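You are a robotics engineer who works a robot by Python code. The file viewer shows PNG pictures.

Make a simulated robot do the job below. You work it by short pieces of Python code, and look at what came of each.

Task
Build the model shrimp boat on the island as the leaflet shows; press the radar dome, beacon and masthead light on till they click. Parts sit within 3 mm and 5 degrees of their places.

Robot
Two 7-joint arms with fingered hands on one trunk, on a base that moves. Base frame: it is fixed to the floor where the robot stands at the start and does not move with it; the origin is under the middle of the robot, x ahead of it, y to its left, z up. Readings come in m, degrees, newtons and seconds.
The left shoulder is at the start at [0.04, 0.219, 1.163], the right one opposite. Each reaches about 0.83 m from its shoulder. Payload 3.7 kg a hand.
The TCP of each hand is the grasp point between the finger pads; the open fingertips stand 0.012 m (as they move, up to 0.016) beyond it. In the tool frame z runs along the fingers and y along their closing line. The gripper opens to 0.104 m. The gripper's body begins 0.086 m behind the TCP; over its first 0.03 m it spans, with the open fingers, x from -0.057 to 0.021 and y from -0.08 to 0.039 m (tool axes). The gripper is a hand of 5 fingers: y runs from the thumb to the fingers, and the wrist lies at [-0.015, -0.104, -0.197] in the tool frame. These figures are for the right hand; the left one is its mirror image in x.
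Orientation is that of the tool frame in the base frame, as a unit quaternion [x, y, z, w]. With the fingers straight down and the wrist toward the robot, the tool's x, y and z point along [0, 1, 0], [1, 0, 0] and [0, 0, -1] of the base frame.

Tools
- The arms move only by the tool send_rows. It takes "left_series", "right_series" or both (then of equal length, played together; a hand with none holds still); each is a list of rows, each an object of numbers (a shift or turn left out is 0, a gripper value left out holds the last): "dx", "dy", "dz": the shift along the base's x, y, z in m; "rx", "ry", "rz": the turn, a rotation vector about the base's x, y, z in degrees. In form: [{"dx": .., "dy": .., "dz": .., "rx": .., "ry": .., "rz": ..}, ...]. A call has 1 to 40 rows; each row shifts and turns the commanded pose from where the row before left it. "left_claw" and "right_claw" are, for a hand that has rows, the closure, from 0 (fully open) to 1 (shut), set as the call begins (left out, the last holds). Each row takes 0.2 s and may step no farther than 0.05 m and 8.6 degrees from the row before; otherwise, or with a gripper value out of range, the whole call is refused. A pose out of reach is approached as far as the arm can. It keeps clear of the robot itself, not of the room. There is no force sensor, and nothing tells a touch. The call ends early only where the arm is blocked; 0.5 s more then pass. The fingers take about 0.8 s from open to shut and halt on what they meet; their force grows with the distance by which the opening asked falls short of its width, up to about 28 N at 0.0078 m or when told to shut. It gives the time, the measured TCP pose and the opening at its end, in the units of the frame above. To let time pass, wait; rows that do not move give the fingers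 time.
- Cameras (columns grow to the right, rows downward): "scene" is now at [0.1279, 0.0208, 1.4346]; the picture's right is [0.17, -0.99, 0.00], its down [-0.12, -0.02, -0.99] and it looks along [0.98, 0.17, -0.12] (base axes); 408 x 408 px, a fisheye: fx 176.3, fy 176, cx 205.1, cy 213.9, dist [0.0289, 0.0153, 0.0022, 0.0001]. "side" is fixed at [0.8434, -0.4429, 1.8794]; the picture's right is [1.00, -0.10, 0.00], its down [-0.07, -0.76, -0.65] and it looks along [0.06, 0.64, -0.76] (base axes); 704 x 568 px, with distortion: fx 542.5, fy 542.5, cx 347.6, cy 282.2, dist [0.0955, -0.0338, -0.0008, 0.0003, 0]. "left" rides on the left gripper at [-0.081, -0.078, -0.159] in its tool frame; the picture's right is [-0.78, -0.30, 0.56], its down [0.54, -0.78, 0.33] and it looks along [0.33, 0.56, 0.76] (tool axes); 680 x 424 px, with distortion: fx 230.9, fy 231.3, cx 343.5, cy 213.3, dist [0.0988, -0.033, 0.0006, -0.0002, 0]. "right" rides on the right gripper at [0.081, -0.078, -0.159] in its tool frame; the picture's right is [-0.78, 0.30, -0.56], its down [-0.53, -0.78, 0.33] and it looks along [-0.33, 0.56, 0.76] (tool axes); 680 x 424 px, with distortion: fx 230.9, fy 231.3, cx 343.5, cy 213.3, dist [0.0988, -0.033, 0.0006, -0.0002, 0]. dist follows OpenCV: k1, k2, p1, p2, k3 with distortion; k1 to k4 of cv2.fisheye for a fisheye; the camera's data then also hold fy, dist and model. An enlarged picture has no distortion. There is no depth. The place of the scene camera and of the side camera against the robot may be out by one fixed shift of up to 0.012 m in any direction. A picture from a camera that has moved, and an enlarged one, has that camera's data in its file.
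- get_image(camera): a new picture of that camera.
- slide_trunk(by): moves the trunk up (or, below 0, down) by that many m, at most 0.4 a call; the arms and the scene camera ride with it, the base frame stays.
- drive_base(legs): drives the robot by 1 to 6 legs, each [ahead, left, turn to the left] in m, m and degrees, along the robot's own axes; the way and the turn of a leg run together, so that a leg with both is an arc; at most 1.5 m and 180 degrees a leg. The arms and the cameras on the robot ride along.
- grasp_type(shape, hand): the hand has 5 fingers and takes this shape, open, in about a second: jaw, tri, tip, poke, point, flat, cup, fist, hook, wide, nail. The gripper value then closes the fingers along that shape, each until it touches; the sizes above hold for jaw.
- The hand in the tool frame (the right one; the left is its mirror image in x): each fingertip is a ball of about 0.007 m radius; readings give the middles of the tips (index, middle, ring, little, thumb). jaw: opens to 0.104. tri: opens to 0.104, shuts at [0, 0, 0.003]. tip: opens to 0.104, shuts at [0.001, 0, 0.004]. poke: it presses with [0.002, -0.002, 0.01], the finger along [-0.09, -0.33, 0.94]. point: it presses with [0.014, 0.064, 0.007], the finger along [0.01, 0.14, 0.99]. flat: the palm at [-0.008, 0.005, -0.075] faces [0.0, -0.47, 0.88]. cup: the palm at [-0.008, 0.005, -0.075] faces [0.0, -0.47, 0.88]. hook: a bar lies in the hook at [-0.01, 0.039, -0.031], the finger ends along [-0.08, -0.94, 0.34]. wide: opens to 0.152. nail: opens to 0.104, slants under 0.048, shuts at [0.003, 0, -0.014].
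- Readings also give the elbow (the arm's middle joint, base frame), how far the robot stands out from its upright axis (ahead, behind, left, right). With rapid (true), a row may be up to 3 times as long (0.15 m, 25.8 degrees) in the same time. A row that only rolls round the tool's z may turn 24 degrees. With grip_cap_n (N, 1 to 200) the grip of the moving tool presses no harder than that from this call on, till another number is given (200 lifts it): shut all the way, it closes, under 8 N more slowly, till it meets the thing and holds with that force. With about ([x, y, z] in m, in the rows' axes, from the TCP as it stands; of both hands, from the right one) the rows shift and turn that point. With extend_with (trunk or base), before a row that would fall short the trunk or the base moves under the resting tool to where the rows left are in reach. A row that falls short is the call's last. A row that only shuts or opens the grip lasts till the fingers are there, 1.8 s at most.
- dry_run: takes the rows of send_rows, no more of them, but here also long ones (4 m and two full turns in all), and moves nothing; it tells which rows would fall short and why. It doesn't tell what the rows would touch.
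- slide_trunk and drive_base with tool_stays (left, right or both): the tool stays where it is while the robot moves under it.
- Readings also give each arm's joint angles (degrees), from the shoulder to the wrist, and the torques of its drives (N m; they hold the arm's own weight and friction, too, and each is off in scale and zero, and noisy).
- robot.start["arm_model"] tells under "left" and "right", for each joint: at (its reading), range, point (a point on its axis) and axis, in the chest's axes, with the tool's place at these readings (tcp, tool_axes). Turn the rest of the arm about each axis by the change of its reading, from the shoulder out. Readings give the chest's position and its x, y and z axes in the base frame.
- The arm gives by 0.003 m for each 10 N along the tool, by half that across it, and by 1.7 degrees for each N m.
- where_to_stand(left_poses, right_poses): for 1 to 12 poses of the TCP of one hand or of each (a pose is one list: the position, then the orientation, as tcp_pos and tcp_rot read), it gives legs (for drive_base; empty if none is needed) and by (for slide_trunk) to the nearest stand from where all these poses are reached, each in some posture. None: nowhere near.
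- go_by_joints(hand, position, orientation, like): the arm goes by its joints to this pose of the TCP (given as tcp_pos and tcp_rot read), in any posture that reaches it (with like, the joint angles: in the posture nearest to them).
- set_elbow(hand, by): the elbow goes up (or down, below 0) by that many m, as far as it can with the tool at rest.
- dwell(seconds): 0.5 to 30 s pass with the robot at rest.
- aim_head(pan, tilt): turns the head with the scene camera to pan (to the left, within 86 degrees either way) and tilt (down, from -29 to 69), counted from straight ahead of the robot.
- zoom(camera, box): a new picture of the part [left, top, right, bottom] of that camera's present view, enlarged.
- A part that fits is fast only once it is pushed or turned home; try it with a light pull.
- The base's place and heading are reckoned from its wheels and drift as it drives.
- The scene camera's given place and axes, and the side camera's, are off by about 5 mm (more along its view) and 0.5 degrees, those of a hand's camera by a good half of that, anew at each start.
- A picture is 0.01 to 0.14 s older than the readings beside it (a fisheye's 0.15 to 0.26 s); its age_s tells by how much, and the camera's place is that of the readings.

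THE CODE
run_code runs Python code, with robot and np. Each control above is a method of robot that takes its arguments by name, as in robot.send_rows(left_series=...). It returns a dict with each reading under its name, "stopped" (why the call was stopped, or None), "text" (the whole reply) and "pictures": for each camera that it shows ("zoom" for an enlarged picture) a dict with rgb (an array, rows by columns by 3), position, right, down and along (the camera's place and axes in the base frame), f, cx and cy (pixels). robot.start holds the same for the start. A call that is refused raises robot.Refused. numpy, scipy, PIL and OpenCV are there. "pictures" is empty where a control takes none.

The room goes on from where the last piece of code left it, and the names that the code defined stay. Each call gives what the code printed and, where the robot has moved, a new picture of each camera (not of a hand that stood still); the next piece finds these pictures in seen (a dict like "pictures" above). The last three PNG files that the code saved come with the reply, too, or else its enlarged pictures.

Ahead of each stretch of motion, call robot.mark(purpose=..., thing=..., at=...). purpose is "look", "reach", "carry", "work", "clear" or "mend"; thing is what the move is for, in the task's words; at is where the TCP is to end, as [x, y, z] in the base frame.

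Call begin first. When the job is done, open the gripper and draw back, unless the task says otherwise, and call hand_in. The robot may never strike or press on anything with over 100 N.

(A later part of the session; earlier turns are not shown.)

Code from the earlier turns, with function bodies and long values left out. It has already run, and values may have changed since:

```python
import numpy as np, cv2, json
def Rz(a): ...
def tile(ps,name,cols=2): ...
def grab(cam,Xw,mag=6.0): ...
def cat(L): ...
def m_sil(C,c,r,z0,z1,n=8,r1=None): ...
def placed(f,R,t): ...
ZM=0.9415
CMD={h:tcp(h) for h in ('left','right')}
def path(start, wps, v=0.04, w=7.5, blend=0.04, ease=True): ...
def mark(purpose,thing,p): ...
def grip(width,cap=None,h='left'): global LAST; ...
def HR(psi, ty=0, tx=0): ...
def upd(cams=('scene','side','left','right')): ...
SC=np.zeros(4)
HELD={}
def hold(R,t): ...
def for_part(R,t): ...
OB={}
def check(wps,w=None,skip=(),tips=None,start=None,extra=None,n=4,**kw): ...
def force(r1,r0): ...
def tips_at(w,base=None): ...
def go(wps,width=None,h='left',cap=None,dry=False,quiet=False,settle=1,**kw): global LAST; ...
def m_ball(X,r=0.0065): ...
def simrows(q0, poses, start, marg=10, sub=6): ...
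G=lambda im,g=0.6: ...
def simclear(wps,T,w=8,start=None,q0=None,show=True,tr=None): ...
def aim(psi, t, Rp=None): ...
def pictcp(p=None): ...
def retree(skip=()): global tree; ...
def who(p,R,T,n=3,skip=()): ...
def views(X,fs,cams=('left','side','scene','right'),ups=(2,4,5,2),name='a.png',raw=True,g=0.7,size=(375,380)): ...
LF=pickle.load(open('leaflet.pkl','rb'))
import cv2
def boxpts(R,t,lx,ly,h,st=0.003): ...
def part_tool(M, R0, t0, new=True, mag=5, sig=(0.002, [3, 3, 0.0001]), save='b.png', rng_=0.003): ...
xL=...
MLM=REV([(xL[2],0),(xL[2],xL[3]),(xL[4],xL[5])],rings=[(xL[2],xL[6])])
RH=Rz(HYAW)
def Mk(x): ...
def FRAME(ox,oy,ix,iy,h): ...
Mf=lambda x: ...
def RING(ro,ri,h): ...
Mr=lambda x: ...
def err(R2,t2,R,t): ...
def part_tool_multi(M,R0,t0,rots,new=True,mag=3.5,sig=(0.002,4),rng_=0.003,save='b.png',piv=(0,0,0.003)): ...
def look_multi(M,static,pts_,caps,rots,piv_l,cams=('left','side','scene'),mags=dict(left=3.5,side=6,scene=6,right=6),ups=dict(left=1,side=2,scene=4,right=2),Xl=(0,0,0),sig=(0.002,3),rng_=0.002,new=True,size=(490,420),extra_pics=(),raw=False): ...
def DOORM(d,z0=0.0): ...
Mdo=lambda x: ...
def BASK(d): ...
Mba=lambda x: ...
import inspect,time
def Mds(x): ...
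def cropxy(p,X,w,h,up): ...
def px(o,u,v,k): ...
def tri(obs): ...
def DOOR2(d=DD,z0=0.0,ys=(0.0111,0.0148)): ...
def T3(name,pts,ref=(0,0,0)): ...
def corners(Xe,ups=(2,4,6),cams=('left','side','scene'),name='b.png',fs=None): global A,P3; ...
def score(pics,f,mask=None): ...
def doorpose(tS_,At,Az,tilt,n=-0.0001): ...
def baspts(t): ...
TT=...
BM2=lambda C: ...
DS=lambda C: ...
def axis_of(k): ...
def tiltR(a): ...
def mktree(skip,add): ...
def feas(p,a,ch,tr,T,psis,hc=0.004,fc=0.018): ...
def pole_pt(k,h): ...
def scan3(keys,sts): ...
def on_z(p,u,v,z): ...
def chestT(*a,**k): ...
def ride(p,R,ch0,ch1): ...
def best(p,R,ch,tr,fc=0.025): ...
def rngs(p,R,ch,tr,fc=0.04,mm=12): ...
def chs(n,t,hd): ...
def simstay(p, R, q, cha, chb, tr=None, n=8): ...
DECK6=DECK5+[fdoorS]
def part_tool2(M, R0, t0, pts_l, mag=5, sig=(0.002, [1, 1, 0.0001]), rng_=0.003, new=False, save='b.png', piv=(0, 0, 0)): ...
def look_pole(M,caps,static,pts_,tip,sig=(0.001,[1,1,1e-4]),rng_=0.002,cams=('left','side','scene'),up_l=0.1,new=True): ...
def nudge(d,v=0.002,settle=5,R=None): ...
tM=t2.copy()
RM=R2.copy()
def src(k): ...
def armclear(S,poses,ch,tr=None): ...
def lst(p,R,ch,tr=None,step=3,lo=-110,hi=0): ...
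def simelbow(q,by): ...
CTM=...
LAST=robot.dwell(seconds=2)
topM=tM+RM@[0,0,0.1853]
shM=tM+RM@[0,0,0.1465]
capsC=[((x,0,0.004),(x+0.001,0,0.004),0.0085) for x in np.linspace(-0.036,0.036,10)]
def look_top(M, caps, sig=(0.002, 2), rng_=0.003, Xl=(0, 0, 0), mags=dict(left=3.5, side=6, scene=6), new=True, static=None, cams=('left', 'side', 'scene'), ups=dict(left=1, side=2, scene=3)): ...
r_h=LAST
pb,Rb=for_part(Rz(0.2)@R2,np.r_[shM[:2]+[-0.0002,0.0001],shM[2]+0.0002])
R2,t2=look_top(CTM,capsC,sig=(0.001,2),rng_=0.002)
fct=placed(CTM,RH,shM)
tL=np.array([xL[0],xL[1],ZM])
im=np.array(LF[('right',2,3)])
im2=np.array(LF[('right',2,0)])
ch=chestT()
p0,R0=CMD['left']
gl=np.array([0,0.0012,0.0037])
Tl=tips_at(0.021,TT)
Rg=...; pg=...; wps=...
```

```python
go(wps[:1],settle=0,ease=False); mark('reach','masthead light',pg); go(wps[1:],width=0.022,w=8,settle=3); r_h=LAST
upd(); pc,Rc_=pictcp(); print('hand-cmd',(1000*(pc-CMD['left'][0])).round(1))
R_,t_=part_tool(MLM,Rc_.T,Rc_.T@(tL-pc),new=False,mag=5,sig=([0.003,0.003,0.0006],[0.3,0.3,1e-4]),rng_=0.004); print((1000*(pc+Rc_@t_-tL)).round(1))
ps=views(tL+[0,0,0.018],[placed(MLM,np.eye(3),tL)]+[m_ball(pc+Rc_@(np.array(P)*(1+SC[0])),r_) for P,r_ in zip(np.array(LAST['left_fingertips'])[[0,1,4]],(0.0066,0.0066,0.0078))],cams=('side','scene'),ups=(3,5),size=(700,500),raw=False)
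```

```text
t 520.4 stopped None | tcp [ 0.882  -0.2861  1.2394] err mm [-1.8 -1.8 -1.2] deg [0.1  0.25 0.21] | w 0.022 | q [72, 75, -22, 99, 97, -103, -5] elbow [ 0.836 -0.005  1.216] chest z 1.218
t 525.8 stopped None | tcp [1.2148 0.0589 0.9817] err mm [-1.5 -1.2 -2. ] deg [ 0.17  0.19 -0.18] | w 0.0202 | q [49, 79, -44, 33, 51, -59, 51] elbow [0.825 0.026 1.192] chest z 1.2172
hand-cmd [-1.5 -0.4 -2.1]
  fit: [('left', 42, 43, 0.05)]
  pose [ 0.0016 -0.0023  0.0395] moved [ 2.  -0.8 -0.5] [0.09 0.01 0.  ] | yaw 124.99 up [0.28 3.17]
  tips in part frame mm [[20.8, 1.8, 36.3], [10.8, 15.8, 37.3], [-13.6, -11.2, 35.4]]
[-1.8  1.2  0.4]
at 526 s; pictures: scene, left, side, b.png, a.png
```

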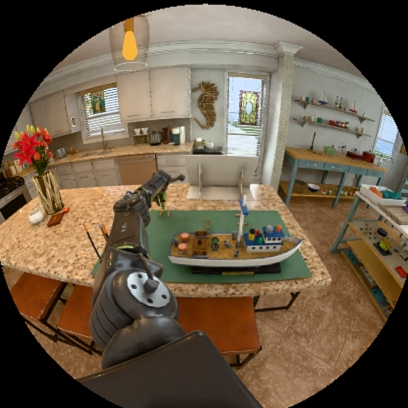

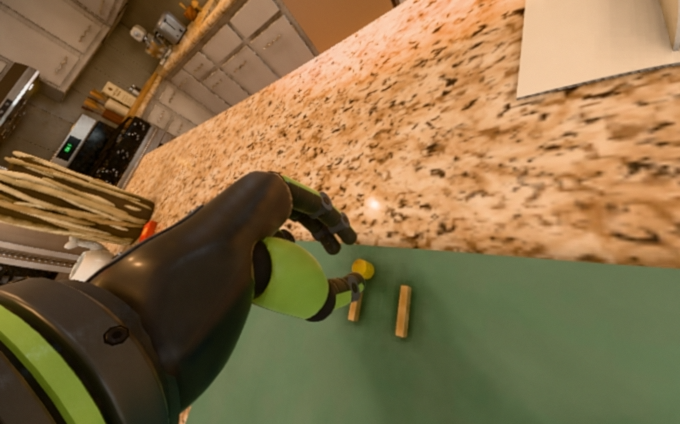

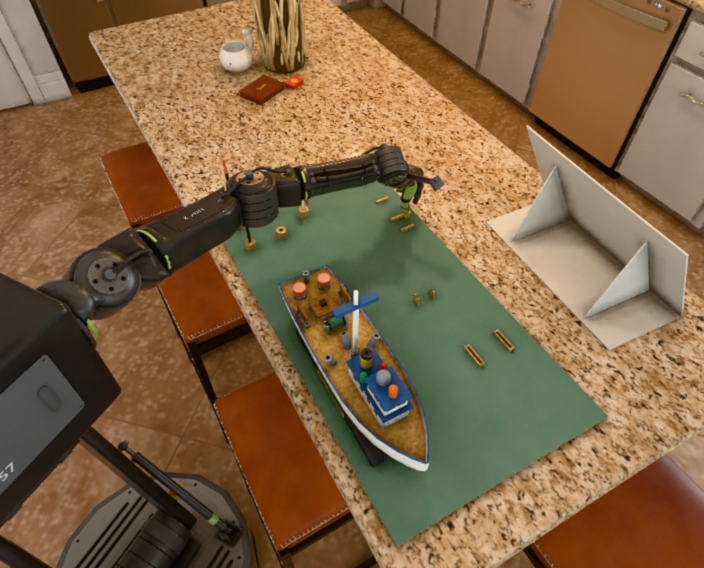

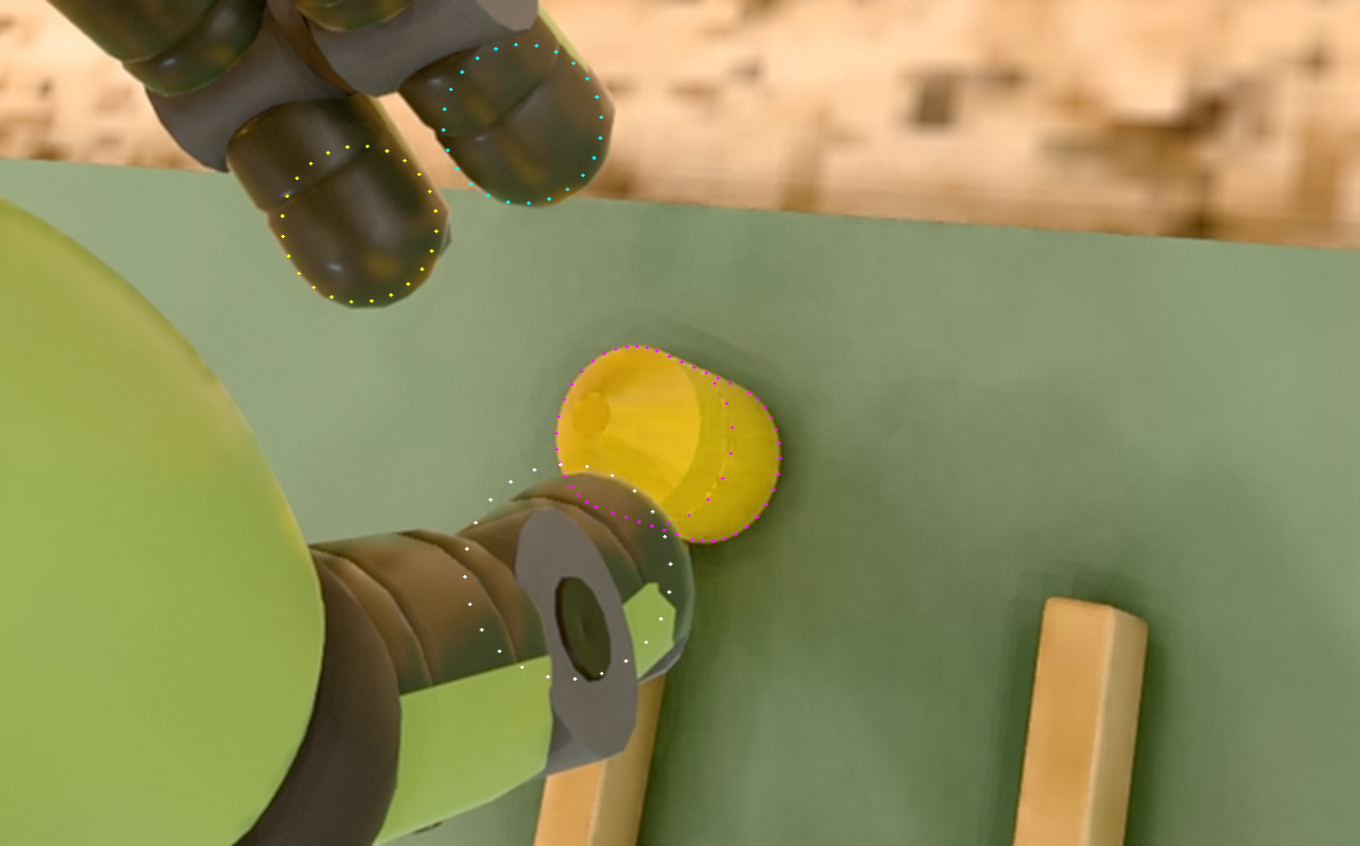

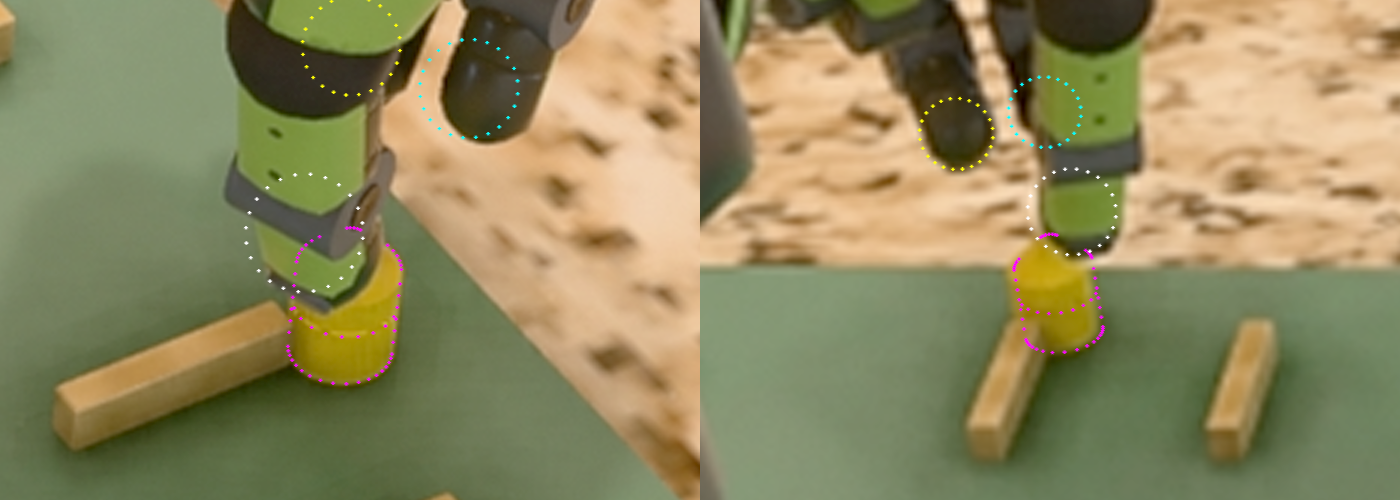

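```python
p0=CMD['left'][0]; d_=np.array([-0.0022,0.0002,0]); pg=p0+d_+[0,0,-0.0252]
go([(p0+d_+[0,0,-0.009],Rg,0.008),(pg,Rg,0.007)],settle=2); force(LAST,r_h)
upd(); R_,t_=part_tool(MLM,R_,t_-Rg.T@(pg-p0),new=False,mag=5,sig=([0.002,0.002,0.0008],[0.3,0.3,1e-4]),rng_=0.002,save=None); e_=t_+R_[:,2]*0.0105; print((1000*e_).round(1))
if abs(e_[0])<0.0016 and abs(e_[1]-0.0013)<0.002 and abs(e_[2]-0.004)<0.002:
    grip(0.002,cap=3); R_,t_=part_tool(MLM,R_,t_,mag=5,sig=([0.002,0.002,0.0008],[4,4,1e-4]),rng_=0.002)
```

```text
t 527.4 stopped None | tcp [1.2105 0.0591 0.9572] err mm [-3.6 -1.3 -1.2] deg [ 0.17  0.19 -0.18] | w 0.0202 | q [44, 79, -44, 33, 54, -56, 54] elbow [0.822 0.025 1.181] chest z 1.2172
  dtorque [ 0.58  1.45  0.43 -0.33 -0.08  0.04 -0.01] force on hand ~ [ 0.6 -0.4 -2.8]
  fit: [('left', 56, 56, 0.09)]
  pose [-0.0008  0.0004  0.0149] moved [-1.  -0.3  0.4] [0.01 0.02 0.  ] | yaw 124.99 up [0.26 3.19]
  tips in part frame mm [[18.2, 3.1, 11.6], [8.2, 17.1, 12.5], [-16.2, -9.9, 10.7]]
[-0.8  1.   4.4]
t 528.5 stopped None | tcp [1.2107 0.0592 0.9573] err mm [-3.4 -1.2 -1.2] deg [ 0.01  0.16 -0.18] | w 0.0058 | q [44, 79, -44, 33, 54, -56, 54] elbow [0.825 0.022 1.179] chest z 1.2172
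tips [[-0.0082, 0.0103, 0.0046], [0.0088, 0.0114, 0.0041], [0.0242, -0.0067, -0.0571], [0.0358, -0.0081, -0.0626], [0.0007, -0.0116, 0.0028]]
  fit: [('left', 17, 17, 0.02)]
  pose [-0.0005  0.0007  0.0156] moved [0.3 0.4 0.7] [-1.24 -1.96 -0.  ] | yaw 125.01 up [2.22 1.95]
  tips in part frame mm [[12.0, -1.4, 11.1], [3.2, 12.9, 12.2], [-10.7, -6.6, 12.4]]
at 529 s; pictures: scene, left, side, b.png
```

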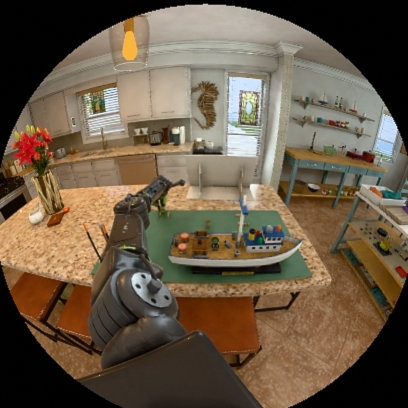

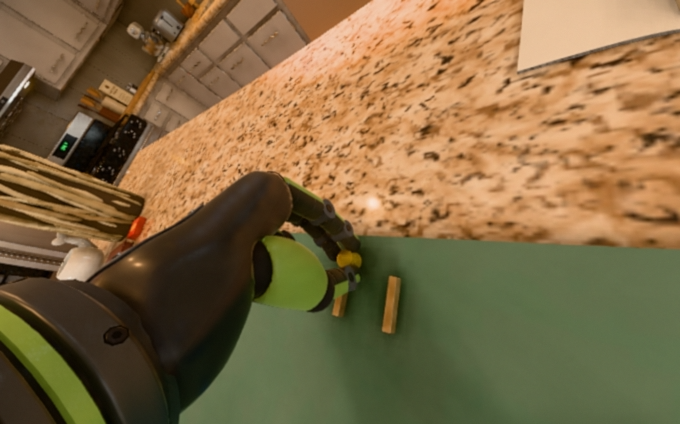

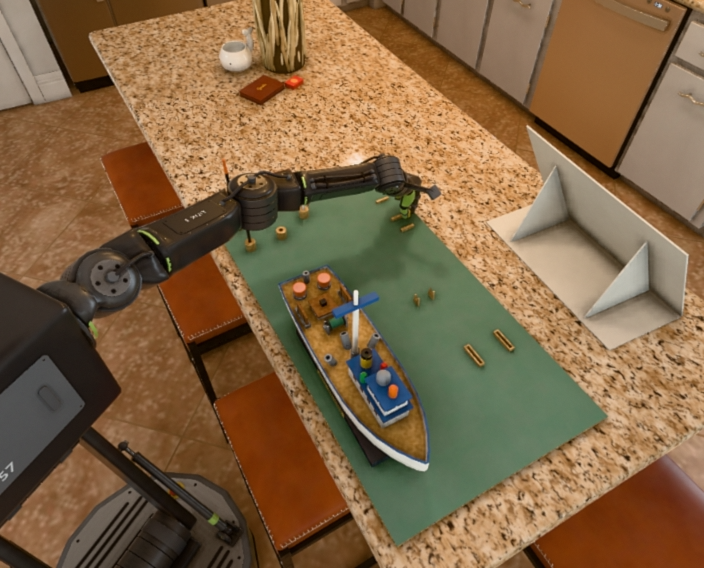

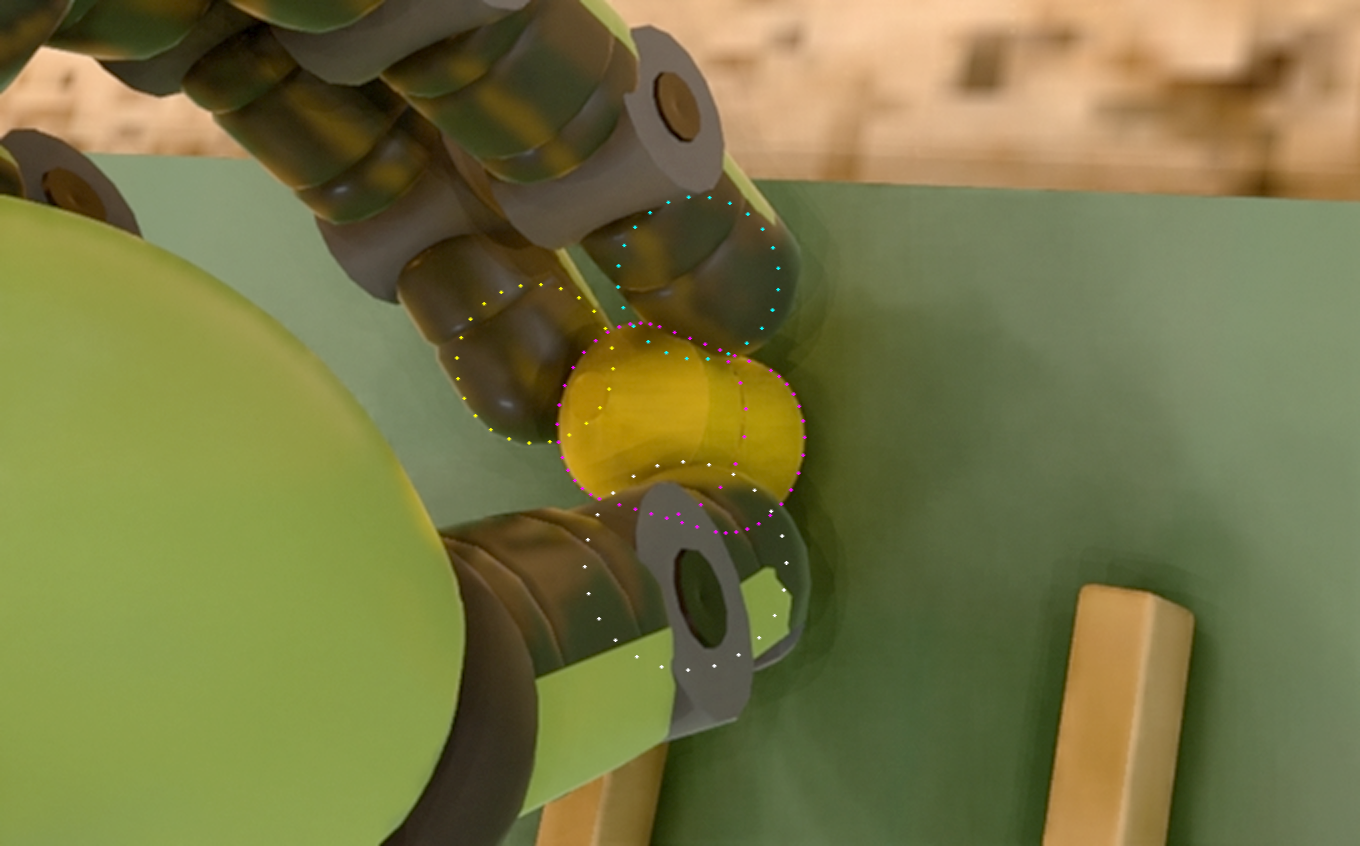

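```python
HELD['R']=R_.copy(); HELD['t']=t_.copy(); OB.pop('ml'); retree(); T=np.array(LAST['left_fingertips']); p0,R0=CMD['left']
for psi in (-50,-65,-80):
    pH,RHh=aim(psi,topM+[0,0,0.009]); pH=pH+[0.002,0.001,0.001]
    wps=[(p0+[0,0,0.03],R0,0.015),(np.array([1.17,0.0,1.06]),HR(15)),(np.array([1.05,-0.15,1.19]),HR(-30)),(np.array([0.94,-0.245,1.265]),RHh),(pH+[0.003,0.003,0.018],RHh),(pH,RHh,0.012)]
    ps_=path(CMD['left'],wps,w=8); S=simrows(LAST['left_joint angles'],ps_,CMD['left'],sub=3); o=simclear(wps,T,show=False); print(psi,'hand',min(x[0] for x in o[2:]),'forearm',min(x[2] for x in o),'upper',min(armclear(S,ps_,ch)),'joint',min(x[4] for x in o),S[-1][0].round(),S[-1][1].round(3)); go(wps,dry=True,w=8)
```

```text
-50 hand 15 forearm 64 upper 63 joint 27 [ 16. 107.  14. 114.  96. -78.  33.] [0.775 0.078 1.329]
20 every row is in reach
-65 hand 14 forearm 64 upper 62 joint 9 [  66.   79.  -18.  110.   88. -101.   17.] [0.825 0.02  1.219]
21 every row is in reach
-80 hand 14 forearm 64 upper 63 joint 9 [ 64.  79. -16. 105.  96. -99.   1.] [0.825 0.02  1.217]
22 every row is in reach
at 529 s; pictures: scene, side
```

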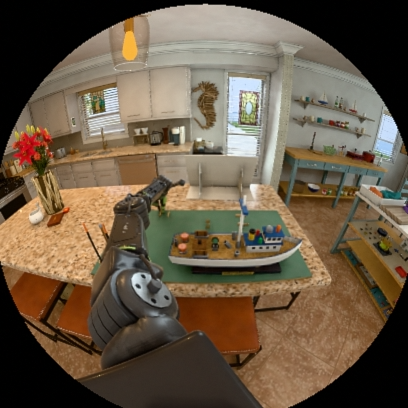

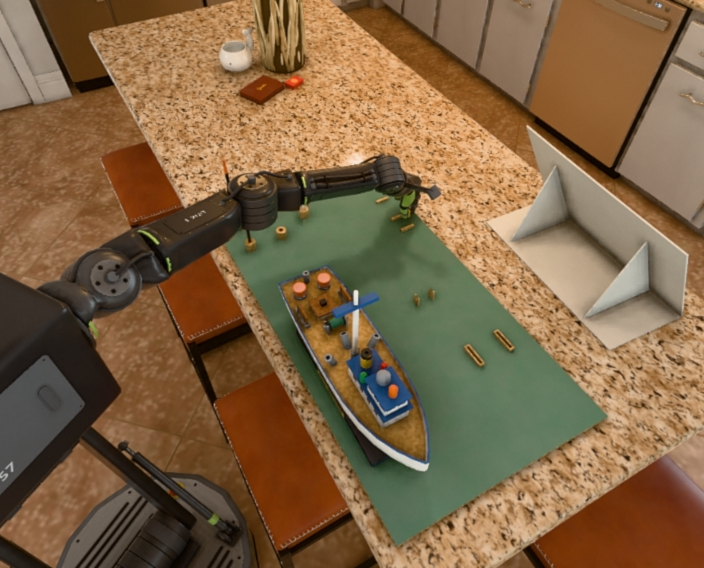

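```python
psi=-70; pH,RHh=aim(psi,topM+[0,0,0.009]); pH=pH+[0.002,0.001,0.001]
wps=[(p0+[0,0,0.03],R0,0.015),(np.array([1.17,0.0,1.06]),HR(15)),(np.array([1.05,-0.15,1.19]),HR(-35)),(np.array([0.94,-0.245,1.257]),RHh),(pH+[0.003,0.003,0.014],RHh),(pH,RHh,0.012)]
check(wps,tips=T,extra=[(HELD['t']-[0,0,0.004],HELD['t']-[0,0,0.012],0.007)])
if go(wps,dry=True,w=8):
    mark('carry','masthead light',pH-[0,0,0.018]); go(wps,w=8,settle=5)
    fmast2=placed(lambda C: cat([m_sil(C,(0,0),0.0049,0.027,0.140,20),m_sil(C,(0,0),0.0035,0.157,0.183,10)]),RM,tM); DECK8=DECK6+[fmast2,fct]
    capsL=[((0,0,0.004),(0,0,0.014),0.008)]
    R2,t2=look_top(MLM,capsL,sig=(0.002,[3,3,1e-4]),static=DECK8,mags=dict(left=5,side=6,scene=6),ups=dict(left=2,side=3,scene=5)); print((1000*(t2-topM)).round(1))
```

```text
clearances mm (pose/68,capsule): [('strip2', 1, 0, 18), ('mast', 7, 67, 18), ('strip3', 24, 0, 11), ('ct', 37, 67, 18)]
21 every row is in reach
t 534.8 stopped None | tcp [ 0.8779 -0.2842  1.239 ] err mm [-1.3 -2.4 -2.1] deg [ 0.16  0.12 -0.14] | w 0.0065 | q [68, 77, -18, 108, 89, -102, 12] elbow [0.834 0.009 1.213] chest z 1.2146
  reg ('left', 171) inl 1262/1471 things seemed off by [ 0.1 -0.9  0.5] rot [ 0.11  0.18 -0.  ]
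  reg ('scene', 171) inl 1758/1992 things seemed off by [-0.4  0.7  1. ] rot [0.14 0.18 0.09]
  fit: [('left', 14, 15, 0.04), ('side', 8, 9, 0.13), ('scene', 25, 26, 0.14)]
  pose [ 0.8801 -0.285   1.2235] moved [ 0.4 -2.  -2. ] [ 1.18 -1.54 -0.  ] | yaw -104.99 up [-1.54 -1.18]
[ 2.4 -1.   8. ]
at 535 s; pictures: scene, left, side, a.png
```

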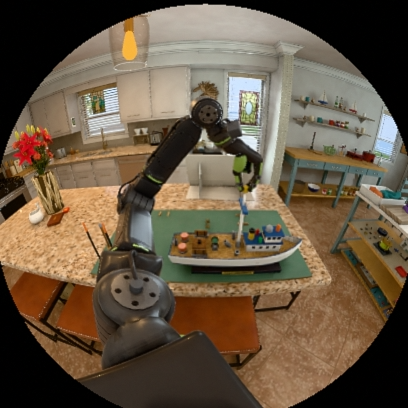

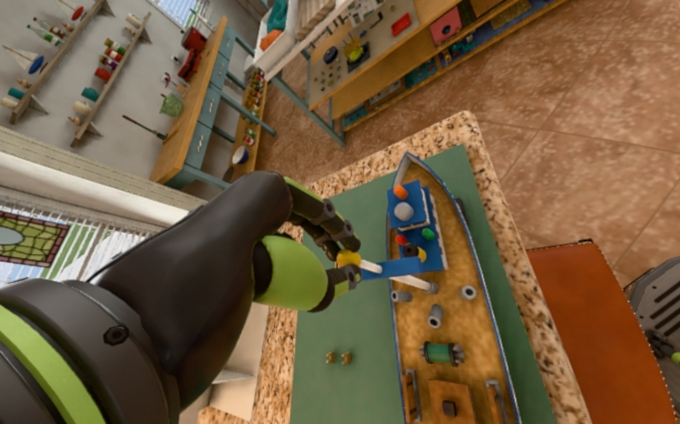

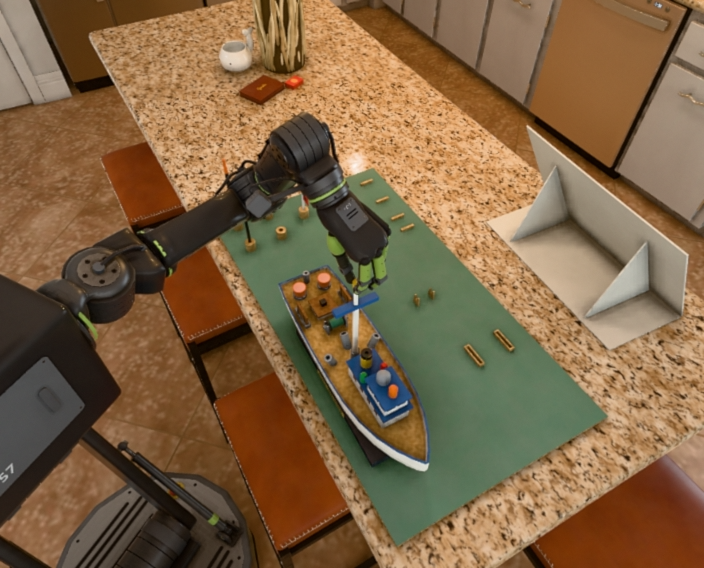

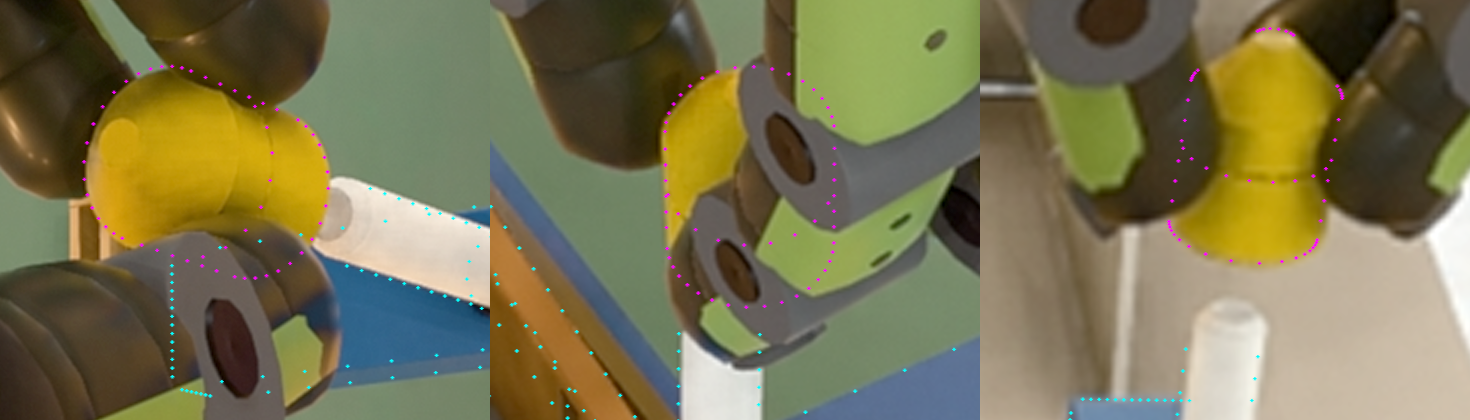

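```python
hold(R2,t2); p1,R1=aim(psi,topM+[0.0003,0,0.0028]); go([(p1,R1,0.003)],w=1.5,settle=5)
R2,t2=look_top(MLM,capsL,sig=(0.001,[2,2,1e-4]),rng_=0.002,static=DECK8,mags=dict(left=5,side=6,scene=6),ups=dict(left=2,side=3,scene=5)); print((1000*(t2-topM)).round(1))
```

```text
t 536.5 stopped None | tcp [ 0.8763 -0.2815  1.2341] err mm [-1.3 -1.  -1.8] deg [0.   0.25 0.  ] | w 0.0065 | q [64, 80, -17, 109, 92, -98, 13] elbow [0.824 0.024 1.215] chest z 1.2146
  reg ('left', 172) inl 1226/1427 things seemed off by [-1.   0.6  0.8] rot [0.01 0.19 0.01]
  reg ('scene', 172) inl 1773/1993 things seemed off by [-0.5  0.7  1. ] rot [0.11 0.18 0.08]
  fit: [('left', 15, 15, 0.06), ('side', 6, 7, 0.05), ('scene', 25, 27, 0.16)]
  pose [ 0.8778 -0.2826  1.2188] moved [-0.2  1.4  0.5] [-1.12 -1.26 -0.  ] | yaw -105.06 up [-1.26  1.12]
[0.1 1.4 3.3]
at 537 s; pictures: scene, left, side, a.png
```

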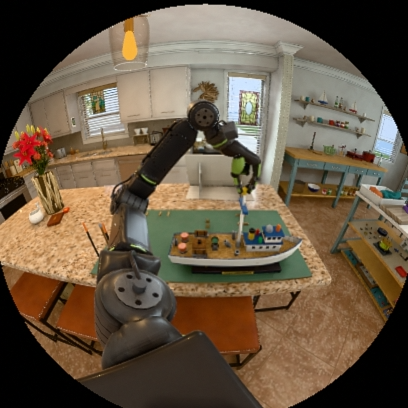

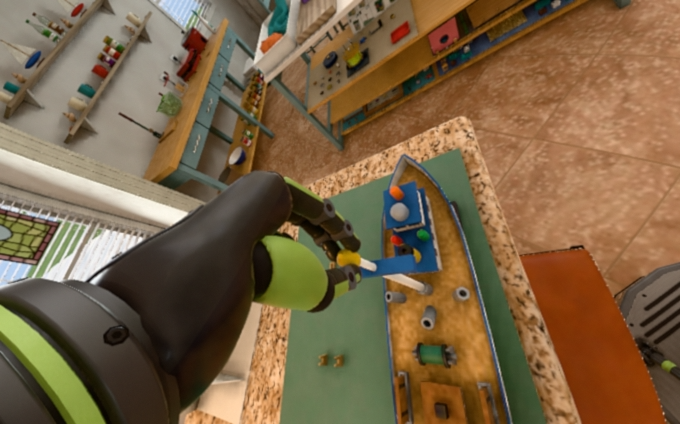

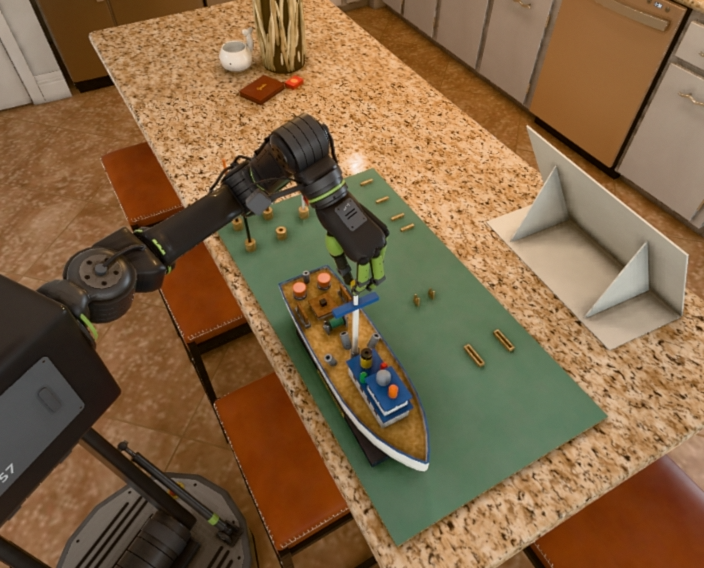

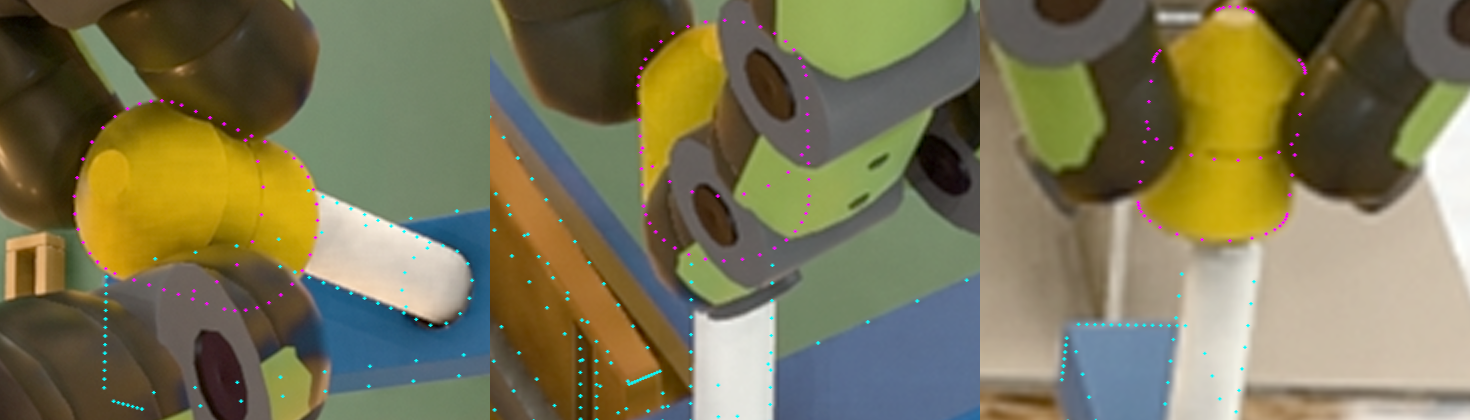

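```python
hold(R2,t2); nudge([0,-0.0013,-0.0012])
R2,t2=look_top(MLM,capsL,sig=(0.001,[2,2,1e-4]),rng_=0.0015,static=DECK8,mags=dict(left=5,side=6,scene=6),ups=dict(left=2,side=3,scene=5)); print((1000*(t2-topM)).round(1))
```

```text
t 538.0 stopped None | tcp [ 0.8758 -0.2833  1.2343] err mm [-1.8 -1.5 -0.4] deg [0.   0.25 0.  ] | w 0.0064 | q [64, 80, -17, 109, 92, -98, 13] elbow [0.827 0.021 1.214] chest z 1.2146
  reg ('left', 173) inl 1223/1429 things seemed off by [-0.3  1.1  0.2] rot [0.13 0.23 0.05]
  reg ('scene', 173) inl 1771/1990 things seemed off by [-0.5  0.7  1. ] rot [0.14 0.17 0.08]
  fit: [('left', 14, 15, 0.05), ('side', 7, 8, 0.1), ('scene', 28, 28, 0.17)]
  pose [ 0.8778 -0.2845  1.218 ] moved [-0.1 -0.6  0.3] [ 0.79  1.05 -0.  ] | yaw -105.04 up [-0.21  0.33]
[ 0.1 -0.5  2.5]
at 538 s; pictures: scene, side, a.png
```

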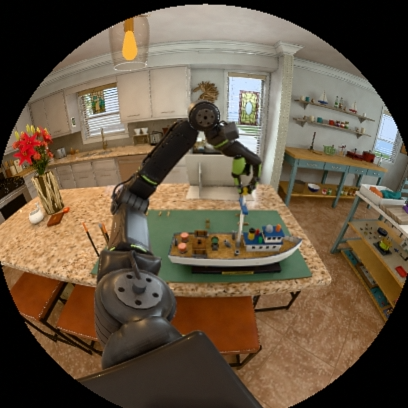

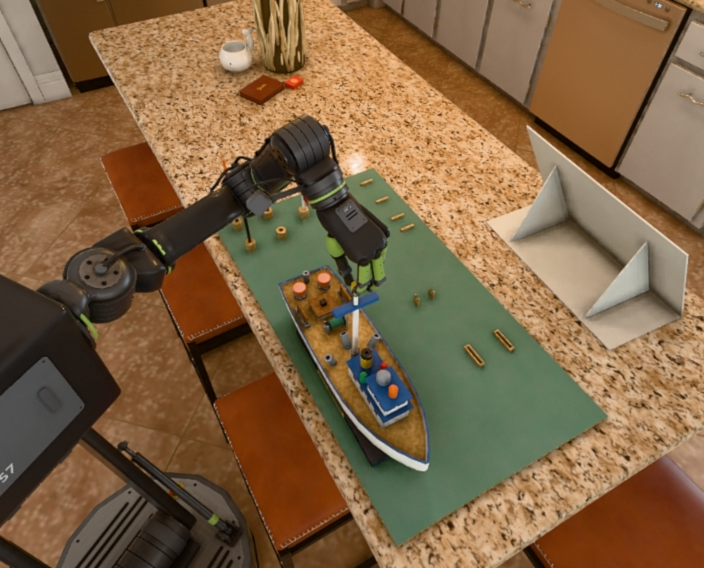

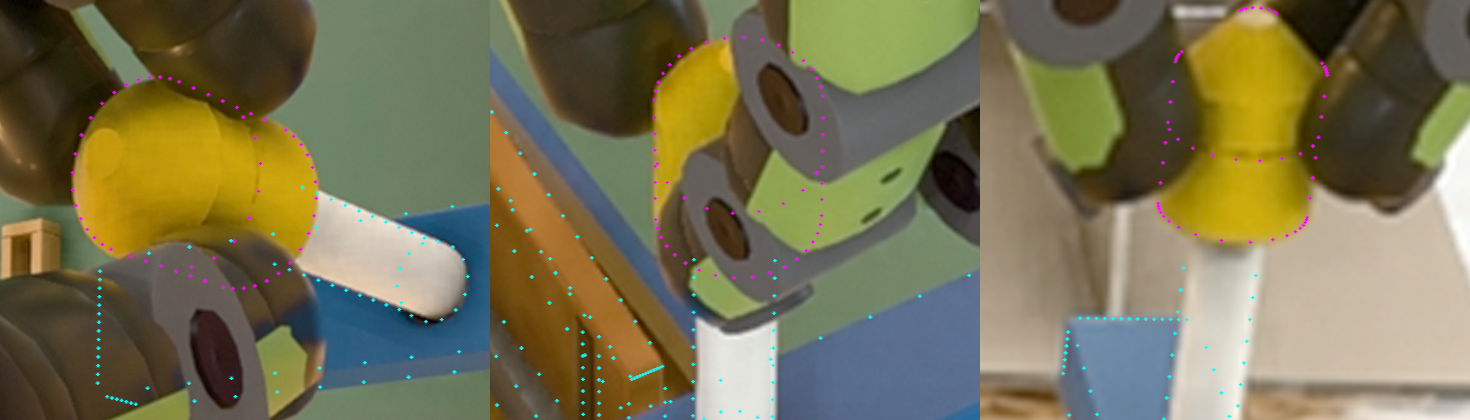

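```python
hold(R2,t2); r_h=LAST; p0=CMD['left'][0]; Rh=CMD['left'][1]
go([(p0+[0,0.0001,-0.0112],Rh,0.002)],settle=4); force(LAST,r_h)
R2,t2=look_top(MLM,capsL,sig=(0.0015,[3,3,1e-4]),rng_=0.003,static=DECK8,mags=dict(left=5,side=6,scene=6),ups=dict(left=2,side=3,scene=5)); print((1000*(t2-topM)).round(1))
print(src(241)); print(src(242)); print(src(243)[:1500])
```

```text
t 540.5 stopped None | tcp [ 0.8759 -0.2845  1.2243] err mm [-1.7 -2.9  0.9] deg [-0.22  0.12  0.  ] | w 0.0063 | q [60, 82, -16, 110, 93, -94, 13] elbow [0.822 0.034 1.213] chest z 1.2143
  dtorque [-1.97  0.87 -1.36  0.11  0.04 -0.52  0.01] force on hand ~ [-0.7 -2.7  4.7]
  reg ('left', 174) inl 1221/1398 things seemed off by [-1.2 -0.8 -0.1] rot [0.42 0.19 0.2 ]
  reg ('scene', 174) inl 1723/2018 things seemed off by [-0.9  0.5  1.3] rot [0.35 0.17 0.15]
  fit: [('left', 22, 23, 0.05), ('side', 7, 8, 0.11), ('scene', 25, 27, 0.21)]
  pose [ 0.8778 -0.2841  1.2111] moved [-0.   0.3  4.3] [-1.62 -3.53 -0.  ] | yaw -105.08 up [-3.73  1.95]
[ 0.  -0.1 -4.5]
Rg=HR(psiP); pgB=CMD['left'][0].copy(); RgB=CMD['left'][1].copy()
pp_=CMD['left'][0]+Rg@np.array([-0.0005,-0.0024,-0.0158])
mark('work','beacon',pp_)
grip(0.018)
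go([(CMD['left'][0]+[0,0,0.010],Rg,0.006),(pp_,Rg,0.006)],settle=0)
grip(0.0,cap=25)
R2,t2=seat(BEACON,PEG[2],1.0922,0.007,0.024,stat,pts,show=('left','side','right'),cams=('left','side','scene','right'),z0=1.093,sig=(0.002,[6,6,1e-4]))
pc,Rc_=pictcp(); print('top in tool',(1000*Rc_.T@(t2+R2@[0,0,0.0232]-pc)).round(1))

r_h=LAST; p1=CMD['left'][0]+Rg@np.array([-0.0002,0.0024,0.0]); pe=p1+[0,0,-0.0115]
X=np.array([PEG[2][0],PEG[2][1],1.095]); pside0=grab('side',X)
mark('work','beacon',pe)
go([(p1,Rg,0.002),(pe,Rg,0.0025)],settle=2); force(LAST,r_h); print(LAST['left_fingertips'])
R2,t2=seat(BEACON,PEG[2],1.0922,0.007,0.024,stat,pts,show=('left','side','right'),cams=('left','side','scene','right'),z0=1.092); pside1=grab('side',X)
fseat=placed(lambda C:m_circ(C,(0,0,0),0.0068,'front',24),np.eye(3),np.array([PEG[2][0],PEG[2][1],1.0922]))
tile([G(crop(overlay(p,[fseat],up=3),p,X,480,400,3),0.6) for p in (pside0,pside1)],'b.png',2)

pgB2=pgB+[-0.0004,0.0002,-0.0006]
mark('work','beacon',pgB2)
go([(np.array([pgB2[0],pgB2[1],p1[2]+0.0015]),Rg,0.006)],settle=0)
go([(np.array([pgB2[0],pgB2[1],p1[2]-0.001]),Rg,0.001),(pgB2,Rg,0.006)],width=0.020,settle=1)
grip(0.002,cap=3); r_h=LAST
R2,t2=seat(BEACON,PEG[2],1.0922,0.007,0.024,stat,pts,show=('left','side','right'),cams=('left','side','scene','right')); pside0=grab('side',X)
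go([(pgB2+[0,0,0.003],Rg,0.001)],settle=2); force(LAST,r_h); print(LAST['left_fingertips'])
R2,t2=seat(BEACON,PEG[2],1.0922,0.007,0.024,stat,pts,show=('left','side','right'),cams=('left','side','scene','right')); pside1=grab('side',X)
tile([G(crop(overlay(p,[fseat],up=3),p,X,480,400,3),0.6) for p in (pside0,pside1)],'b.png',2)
at 541 s; pictures: scene, left, side, a.png
```

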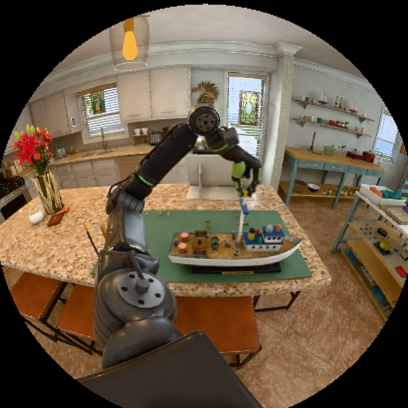

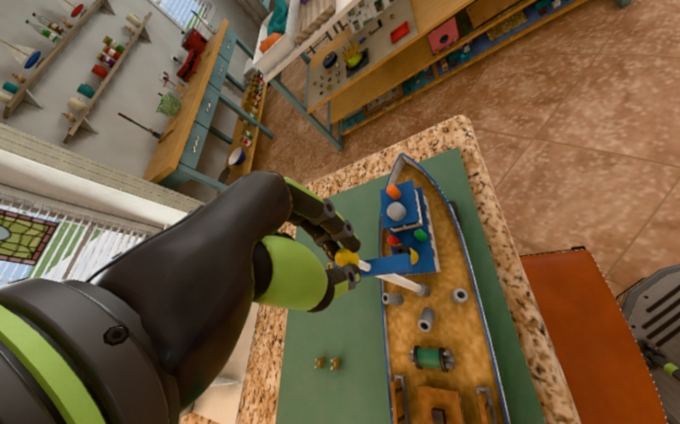

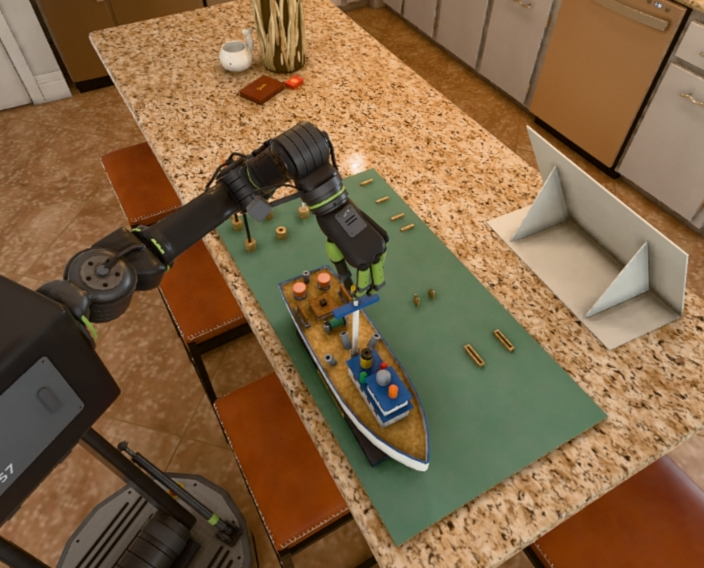

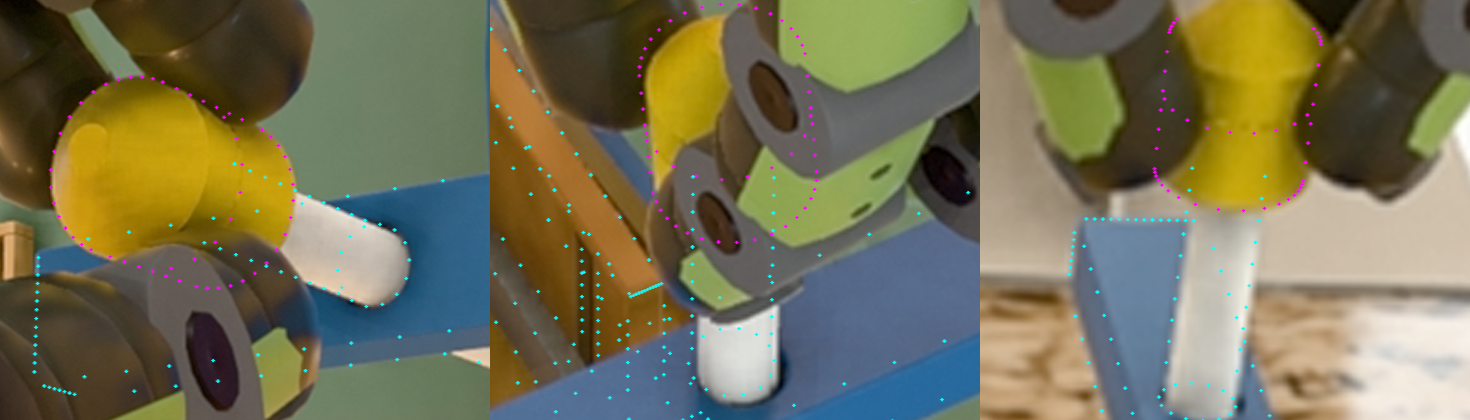

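```python
pgB=CMD['left'][0].copy(); RgB=CMD['left'][1].copy()
mark('work','masthead light',pgB); grip(0.020); hold(np.eye(3),topM+[0,0,-0.0055])
R2,t2=look_top(MLM,capsL,sig=(0.0015,[2,2,1e-4]),rng_=0.003,static=DECK8,mags=dict(left=5,side=6,scene=6),ups=dict(left=2,side=3,scene=5)); print((1000*(t2-topM)).round(1))
```

```text
t 541.8 stopped None | tcp [ 0.8753 -0.2834  1.2225] err mm [-2.3 -1.7 -1. ] deg [0.01 0.02 0.01] | w 0.0192 | q [60, 82, -16, 110, 93, -94, 12] elbow [0.82  0.038 1.217] chest z 1.2151
tips [[-0.0091, 0.0176, 0.0038], [0.0094, 0.0167, 0.0043], [0.0247, -0.0074, -0.0561], [0.0363, -0.0074, -0.0629], [0.0, -0.0182, 0.0027]]
  reg ('left', 175) inl 1158/1367 things seemed off by [-0.9 -1.2 -0.6] rot [0.12 0.17 0.09]
  reg ('scene', 175) inl 1783/2017 things seemed off by [-0.6  0.6  1.2] rot [0.26 0.18 0.15]
  fit: [('left', 41, 46, 0.09), ('side', 25, 34, 0.17), ('scene', 37, 47, 0.29)]
  pose [ 0.8776 -0.284   1.2107] moved [-0.1 -0.   0.7] [0.59 0.58 0.  ] | yaw 0.00 up [ 0.58 -0.59]
[-0.1 -0.  -4.8]
at 542 s; pictures: scene, left, side, a.png
```

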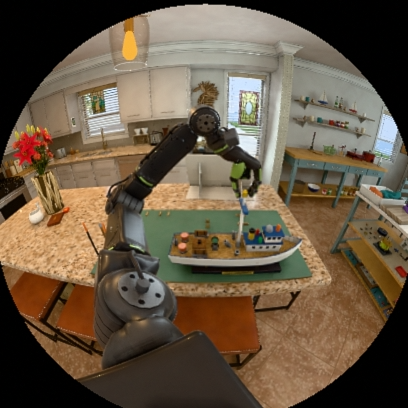

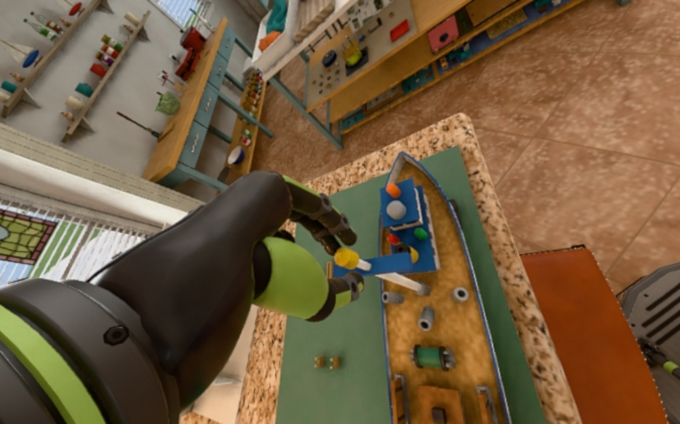

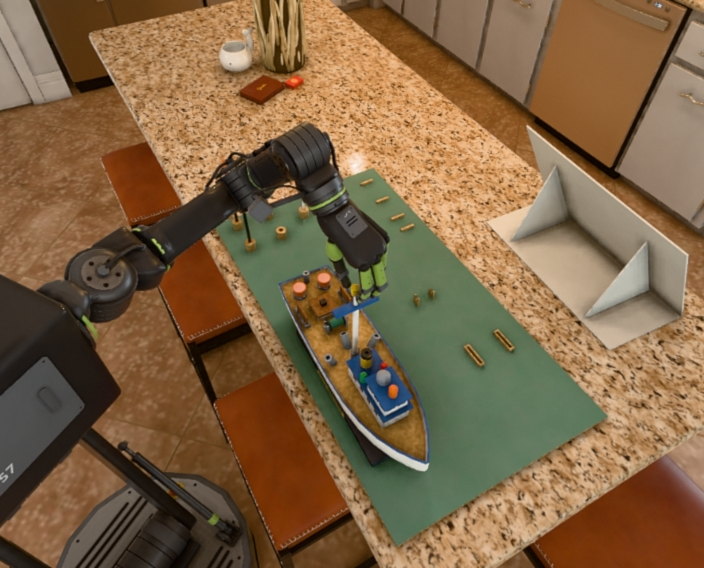

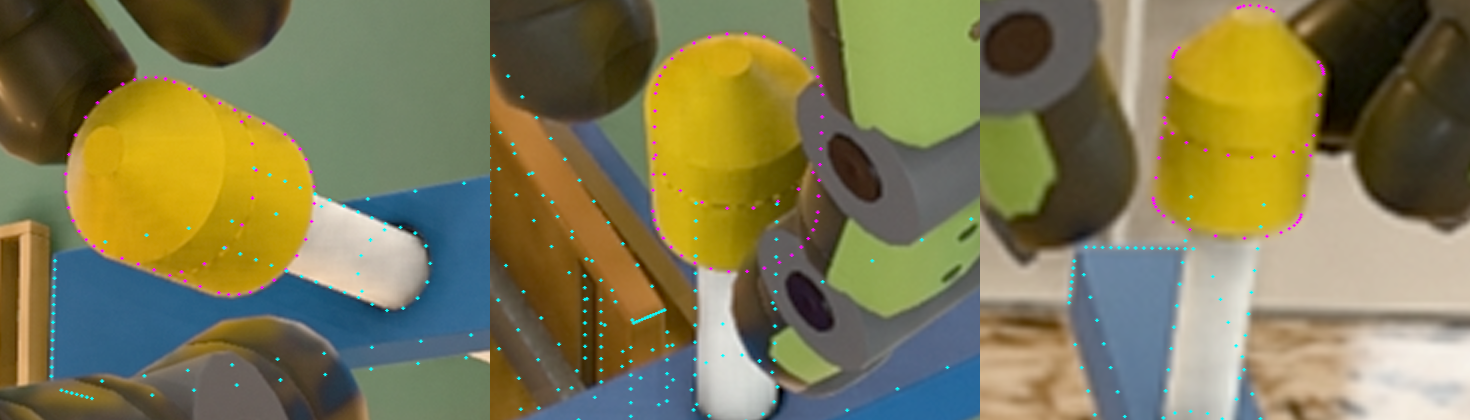

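```python
tL1=t2.copy(); pc,Rc_=pictcp(); off=pc-CMD['left'][0]; print('hand-cmd',(1000*off).round(1)); topL=t2+R2@[0,0,0.0204]
Rg=HR(psi); pp_=topL+[0,0,0.0135]-Rg@np.array([0,0.0003,0])-off; print((1000*(pp_-CMD['left'][0])).round(1))
go([(CMD['left'][0]+[0,0,0.012],RgB,0.007),(pp_,Rg,0.007)],settle=0); grip(0.0,cap=25); hold(np.eye(3),tL1)
R2,t2=look_top(MLM,capsL,sig=(0.001,[2,2,1e-4]),rng_=0.002,static=DECK8,Xl=(0,0,0.012),mags=dict(left=5,side=6,scene=6),ups=dict(left=2,side=3,scene=5)); print((1000*(t2-topM)).round(1))
pc,Rc_=pictcp(); print('top in tool',(1000*Rc_.T@(t2+R2@[0,0,0.0204]-pc)).round(1))
```

```text
hand-cmd [-0.5 -0.2 -0.2]
[ 0.6 -2.1 21.3]
t 543.3 stopped None | tcp [ 0.8757 -0.2861  1.2435] err mm [-2.6 -2.4 -1.3] deg [-0.11  0.03 -0.03] | w 0.0192 | q [70, 74, -19, 106, 89, -105, 13] elbow [ 0.836 -0.007  1.213] chest z 1.2181
t 544.6 stopped None | tcp [ 0.8757 -0.2859  1.2436] err mm [-2.5 -2.2 -1.2] deg [-0.11  0.03 -0.03] | w 0.0 | q [70, 74, -19, 106, 89, -105, 13] elbow [ 0.836 -0.007  1.213] chest z 1.218
tips [[-0.0084, 0.0026, 0.0034], [0.0105, 0.0038, 0.0028], [0.0249, -0.007, -0.0582], [0.0362, -0.0076, -0.0635], [0.0004, -0.0015, 0.002]]
  reg ('left', 176) inl 1340/1567 things seemed off by [-1.5  0.6  0.5] rot [0.12 0.08 0.14]
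  reg ('scene', 176) inl 1742/1988 things seemed off by [-1.   0.5  1.3] rot [0.17 0.2  0.11]
  fit: [('left', 27, 34, 0.14), ('side', 27, 29, 0.16), ('scene', 32, 48, 0.51)]
  pose [ 0.8778 -0.2841  1.2105] moved [ 0.2 -0.1 -0.2] [-0.92  0.52 -0.  ] | yaw -0.00 up [0.52 0.92]
[ 0.1 -0.1 -5. ]
top in tool [ 0.2 -0.4 13.9]
at 545 s; pictures: scene, left, side, a.png
```

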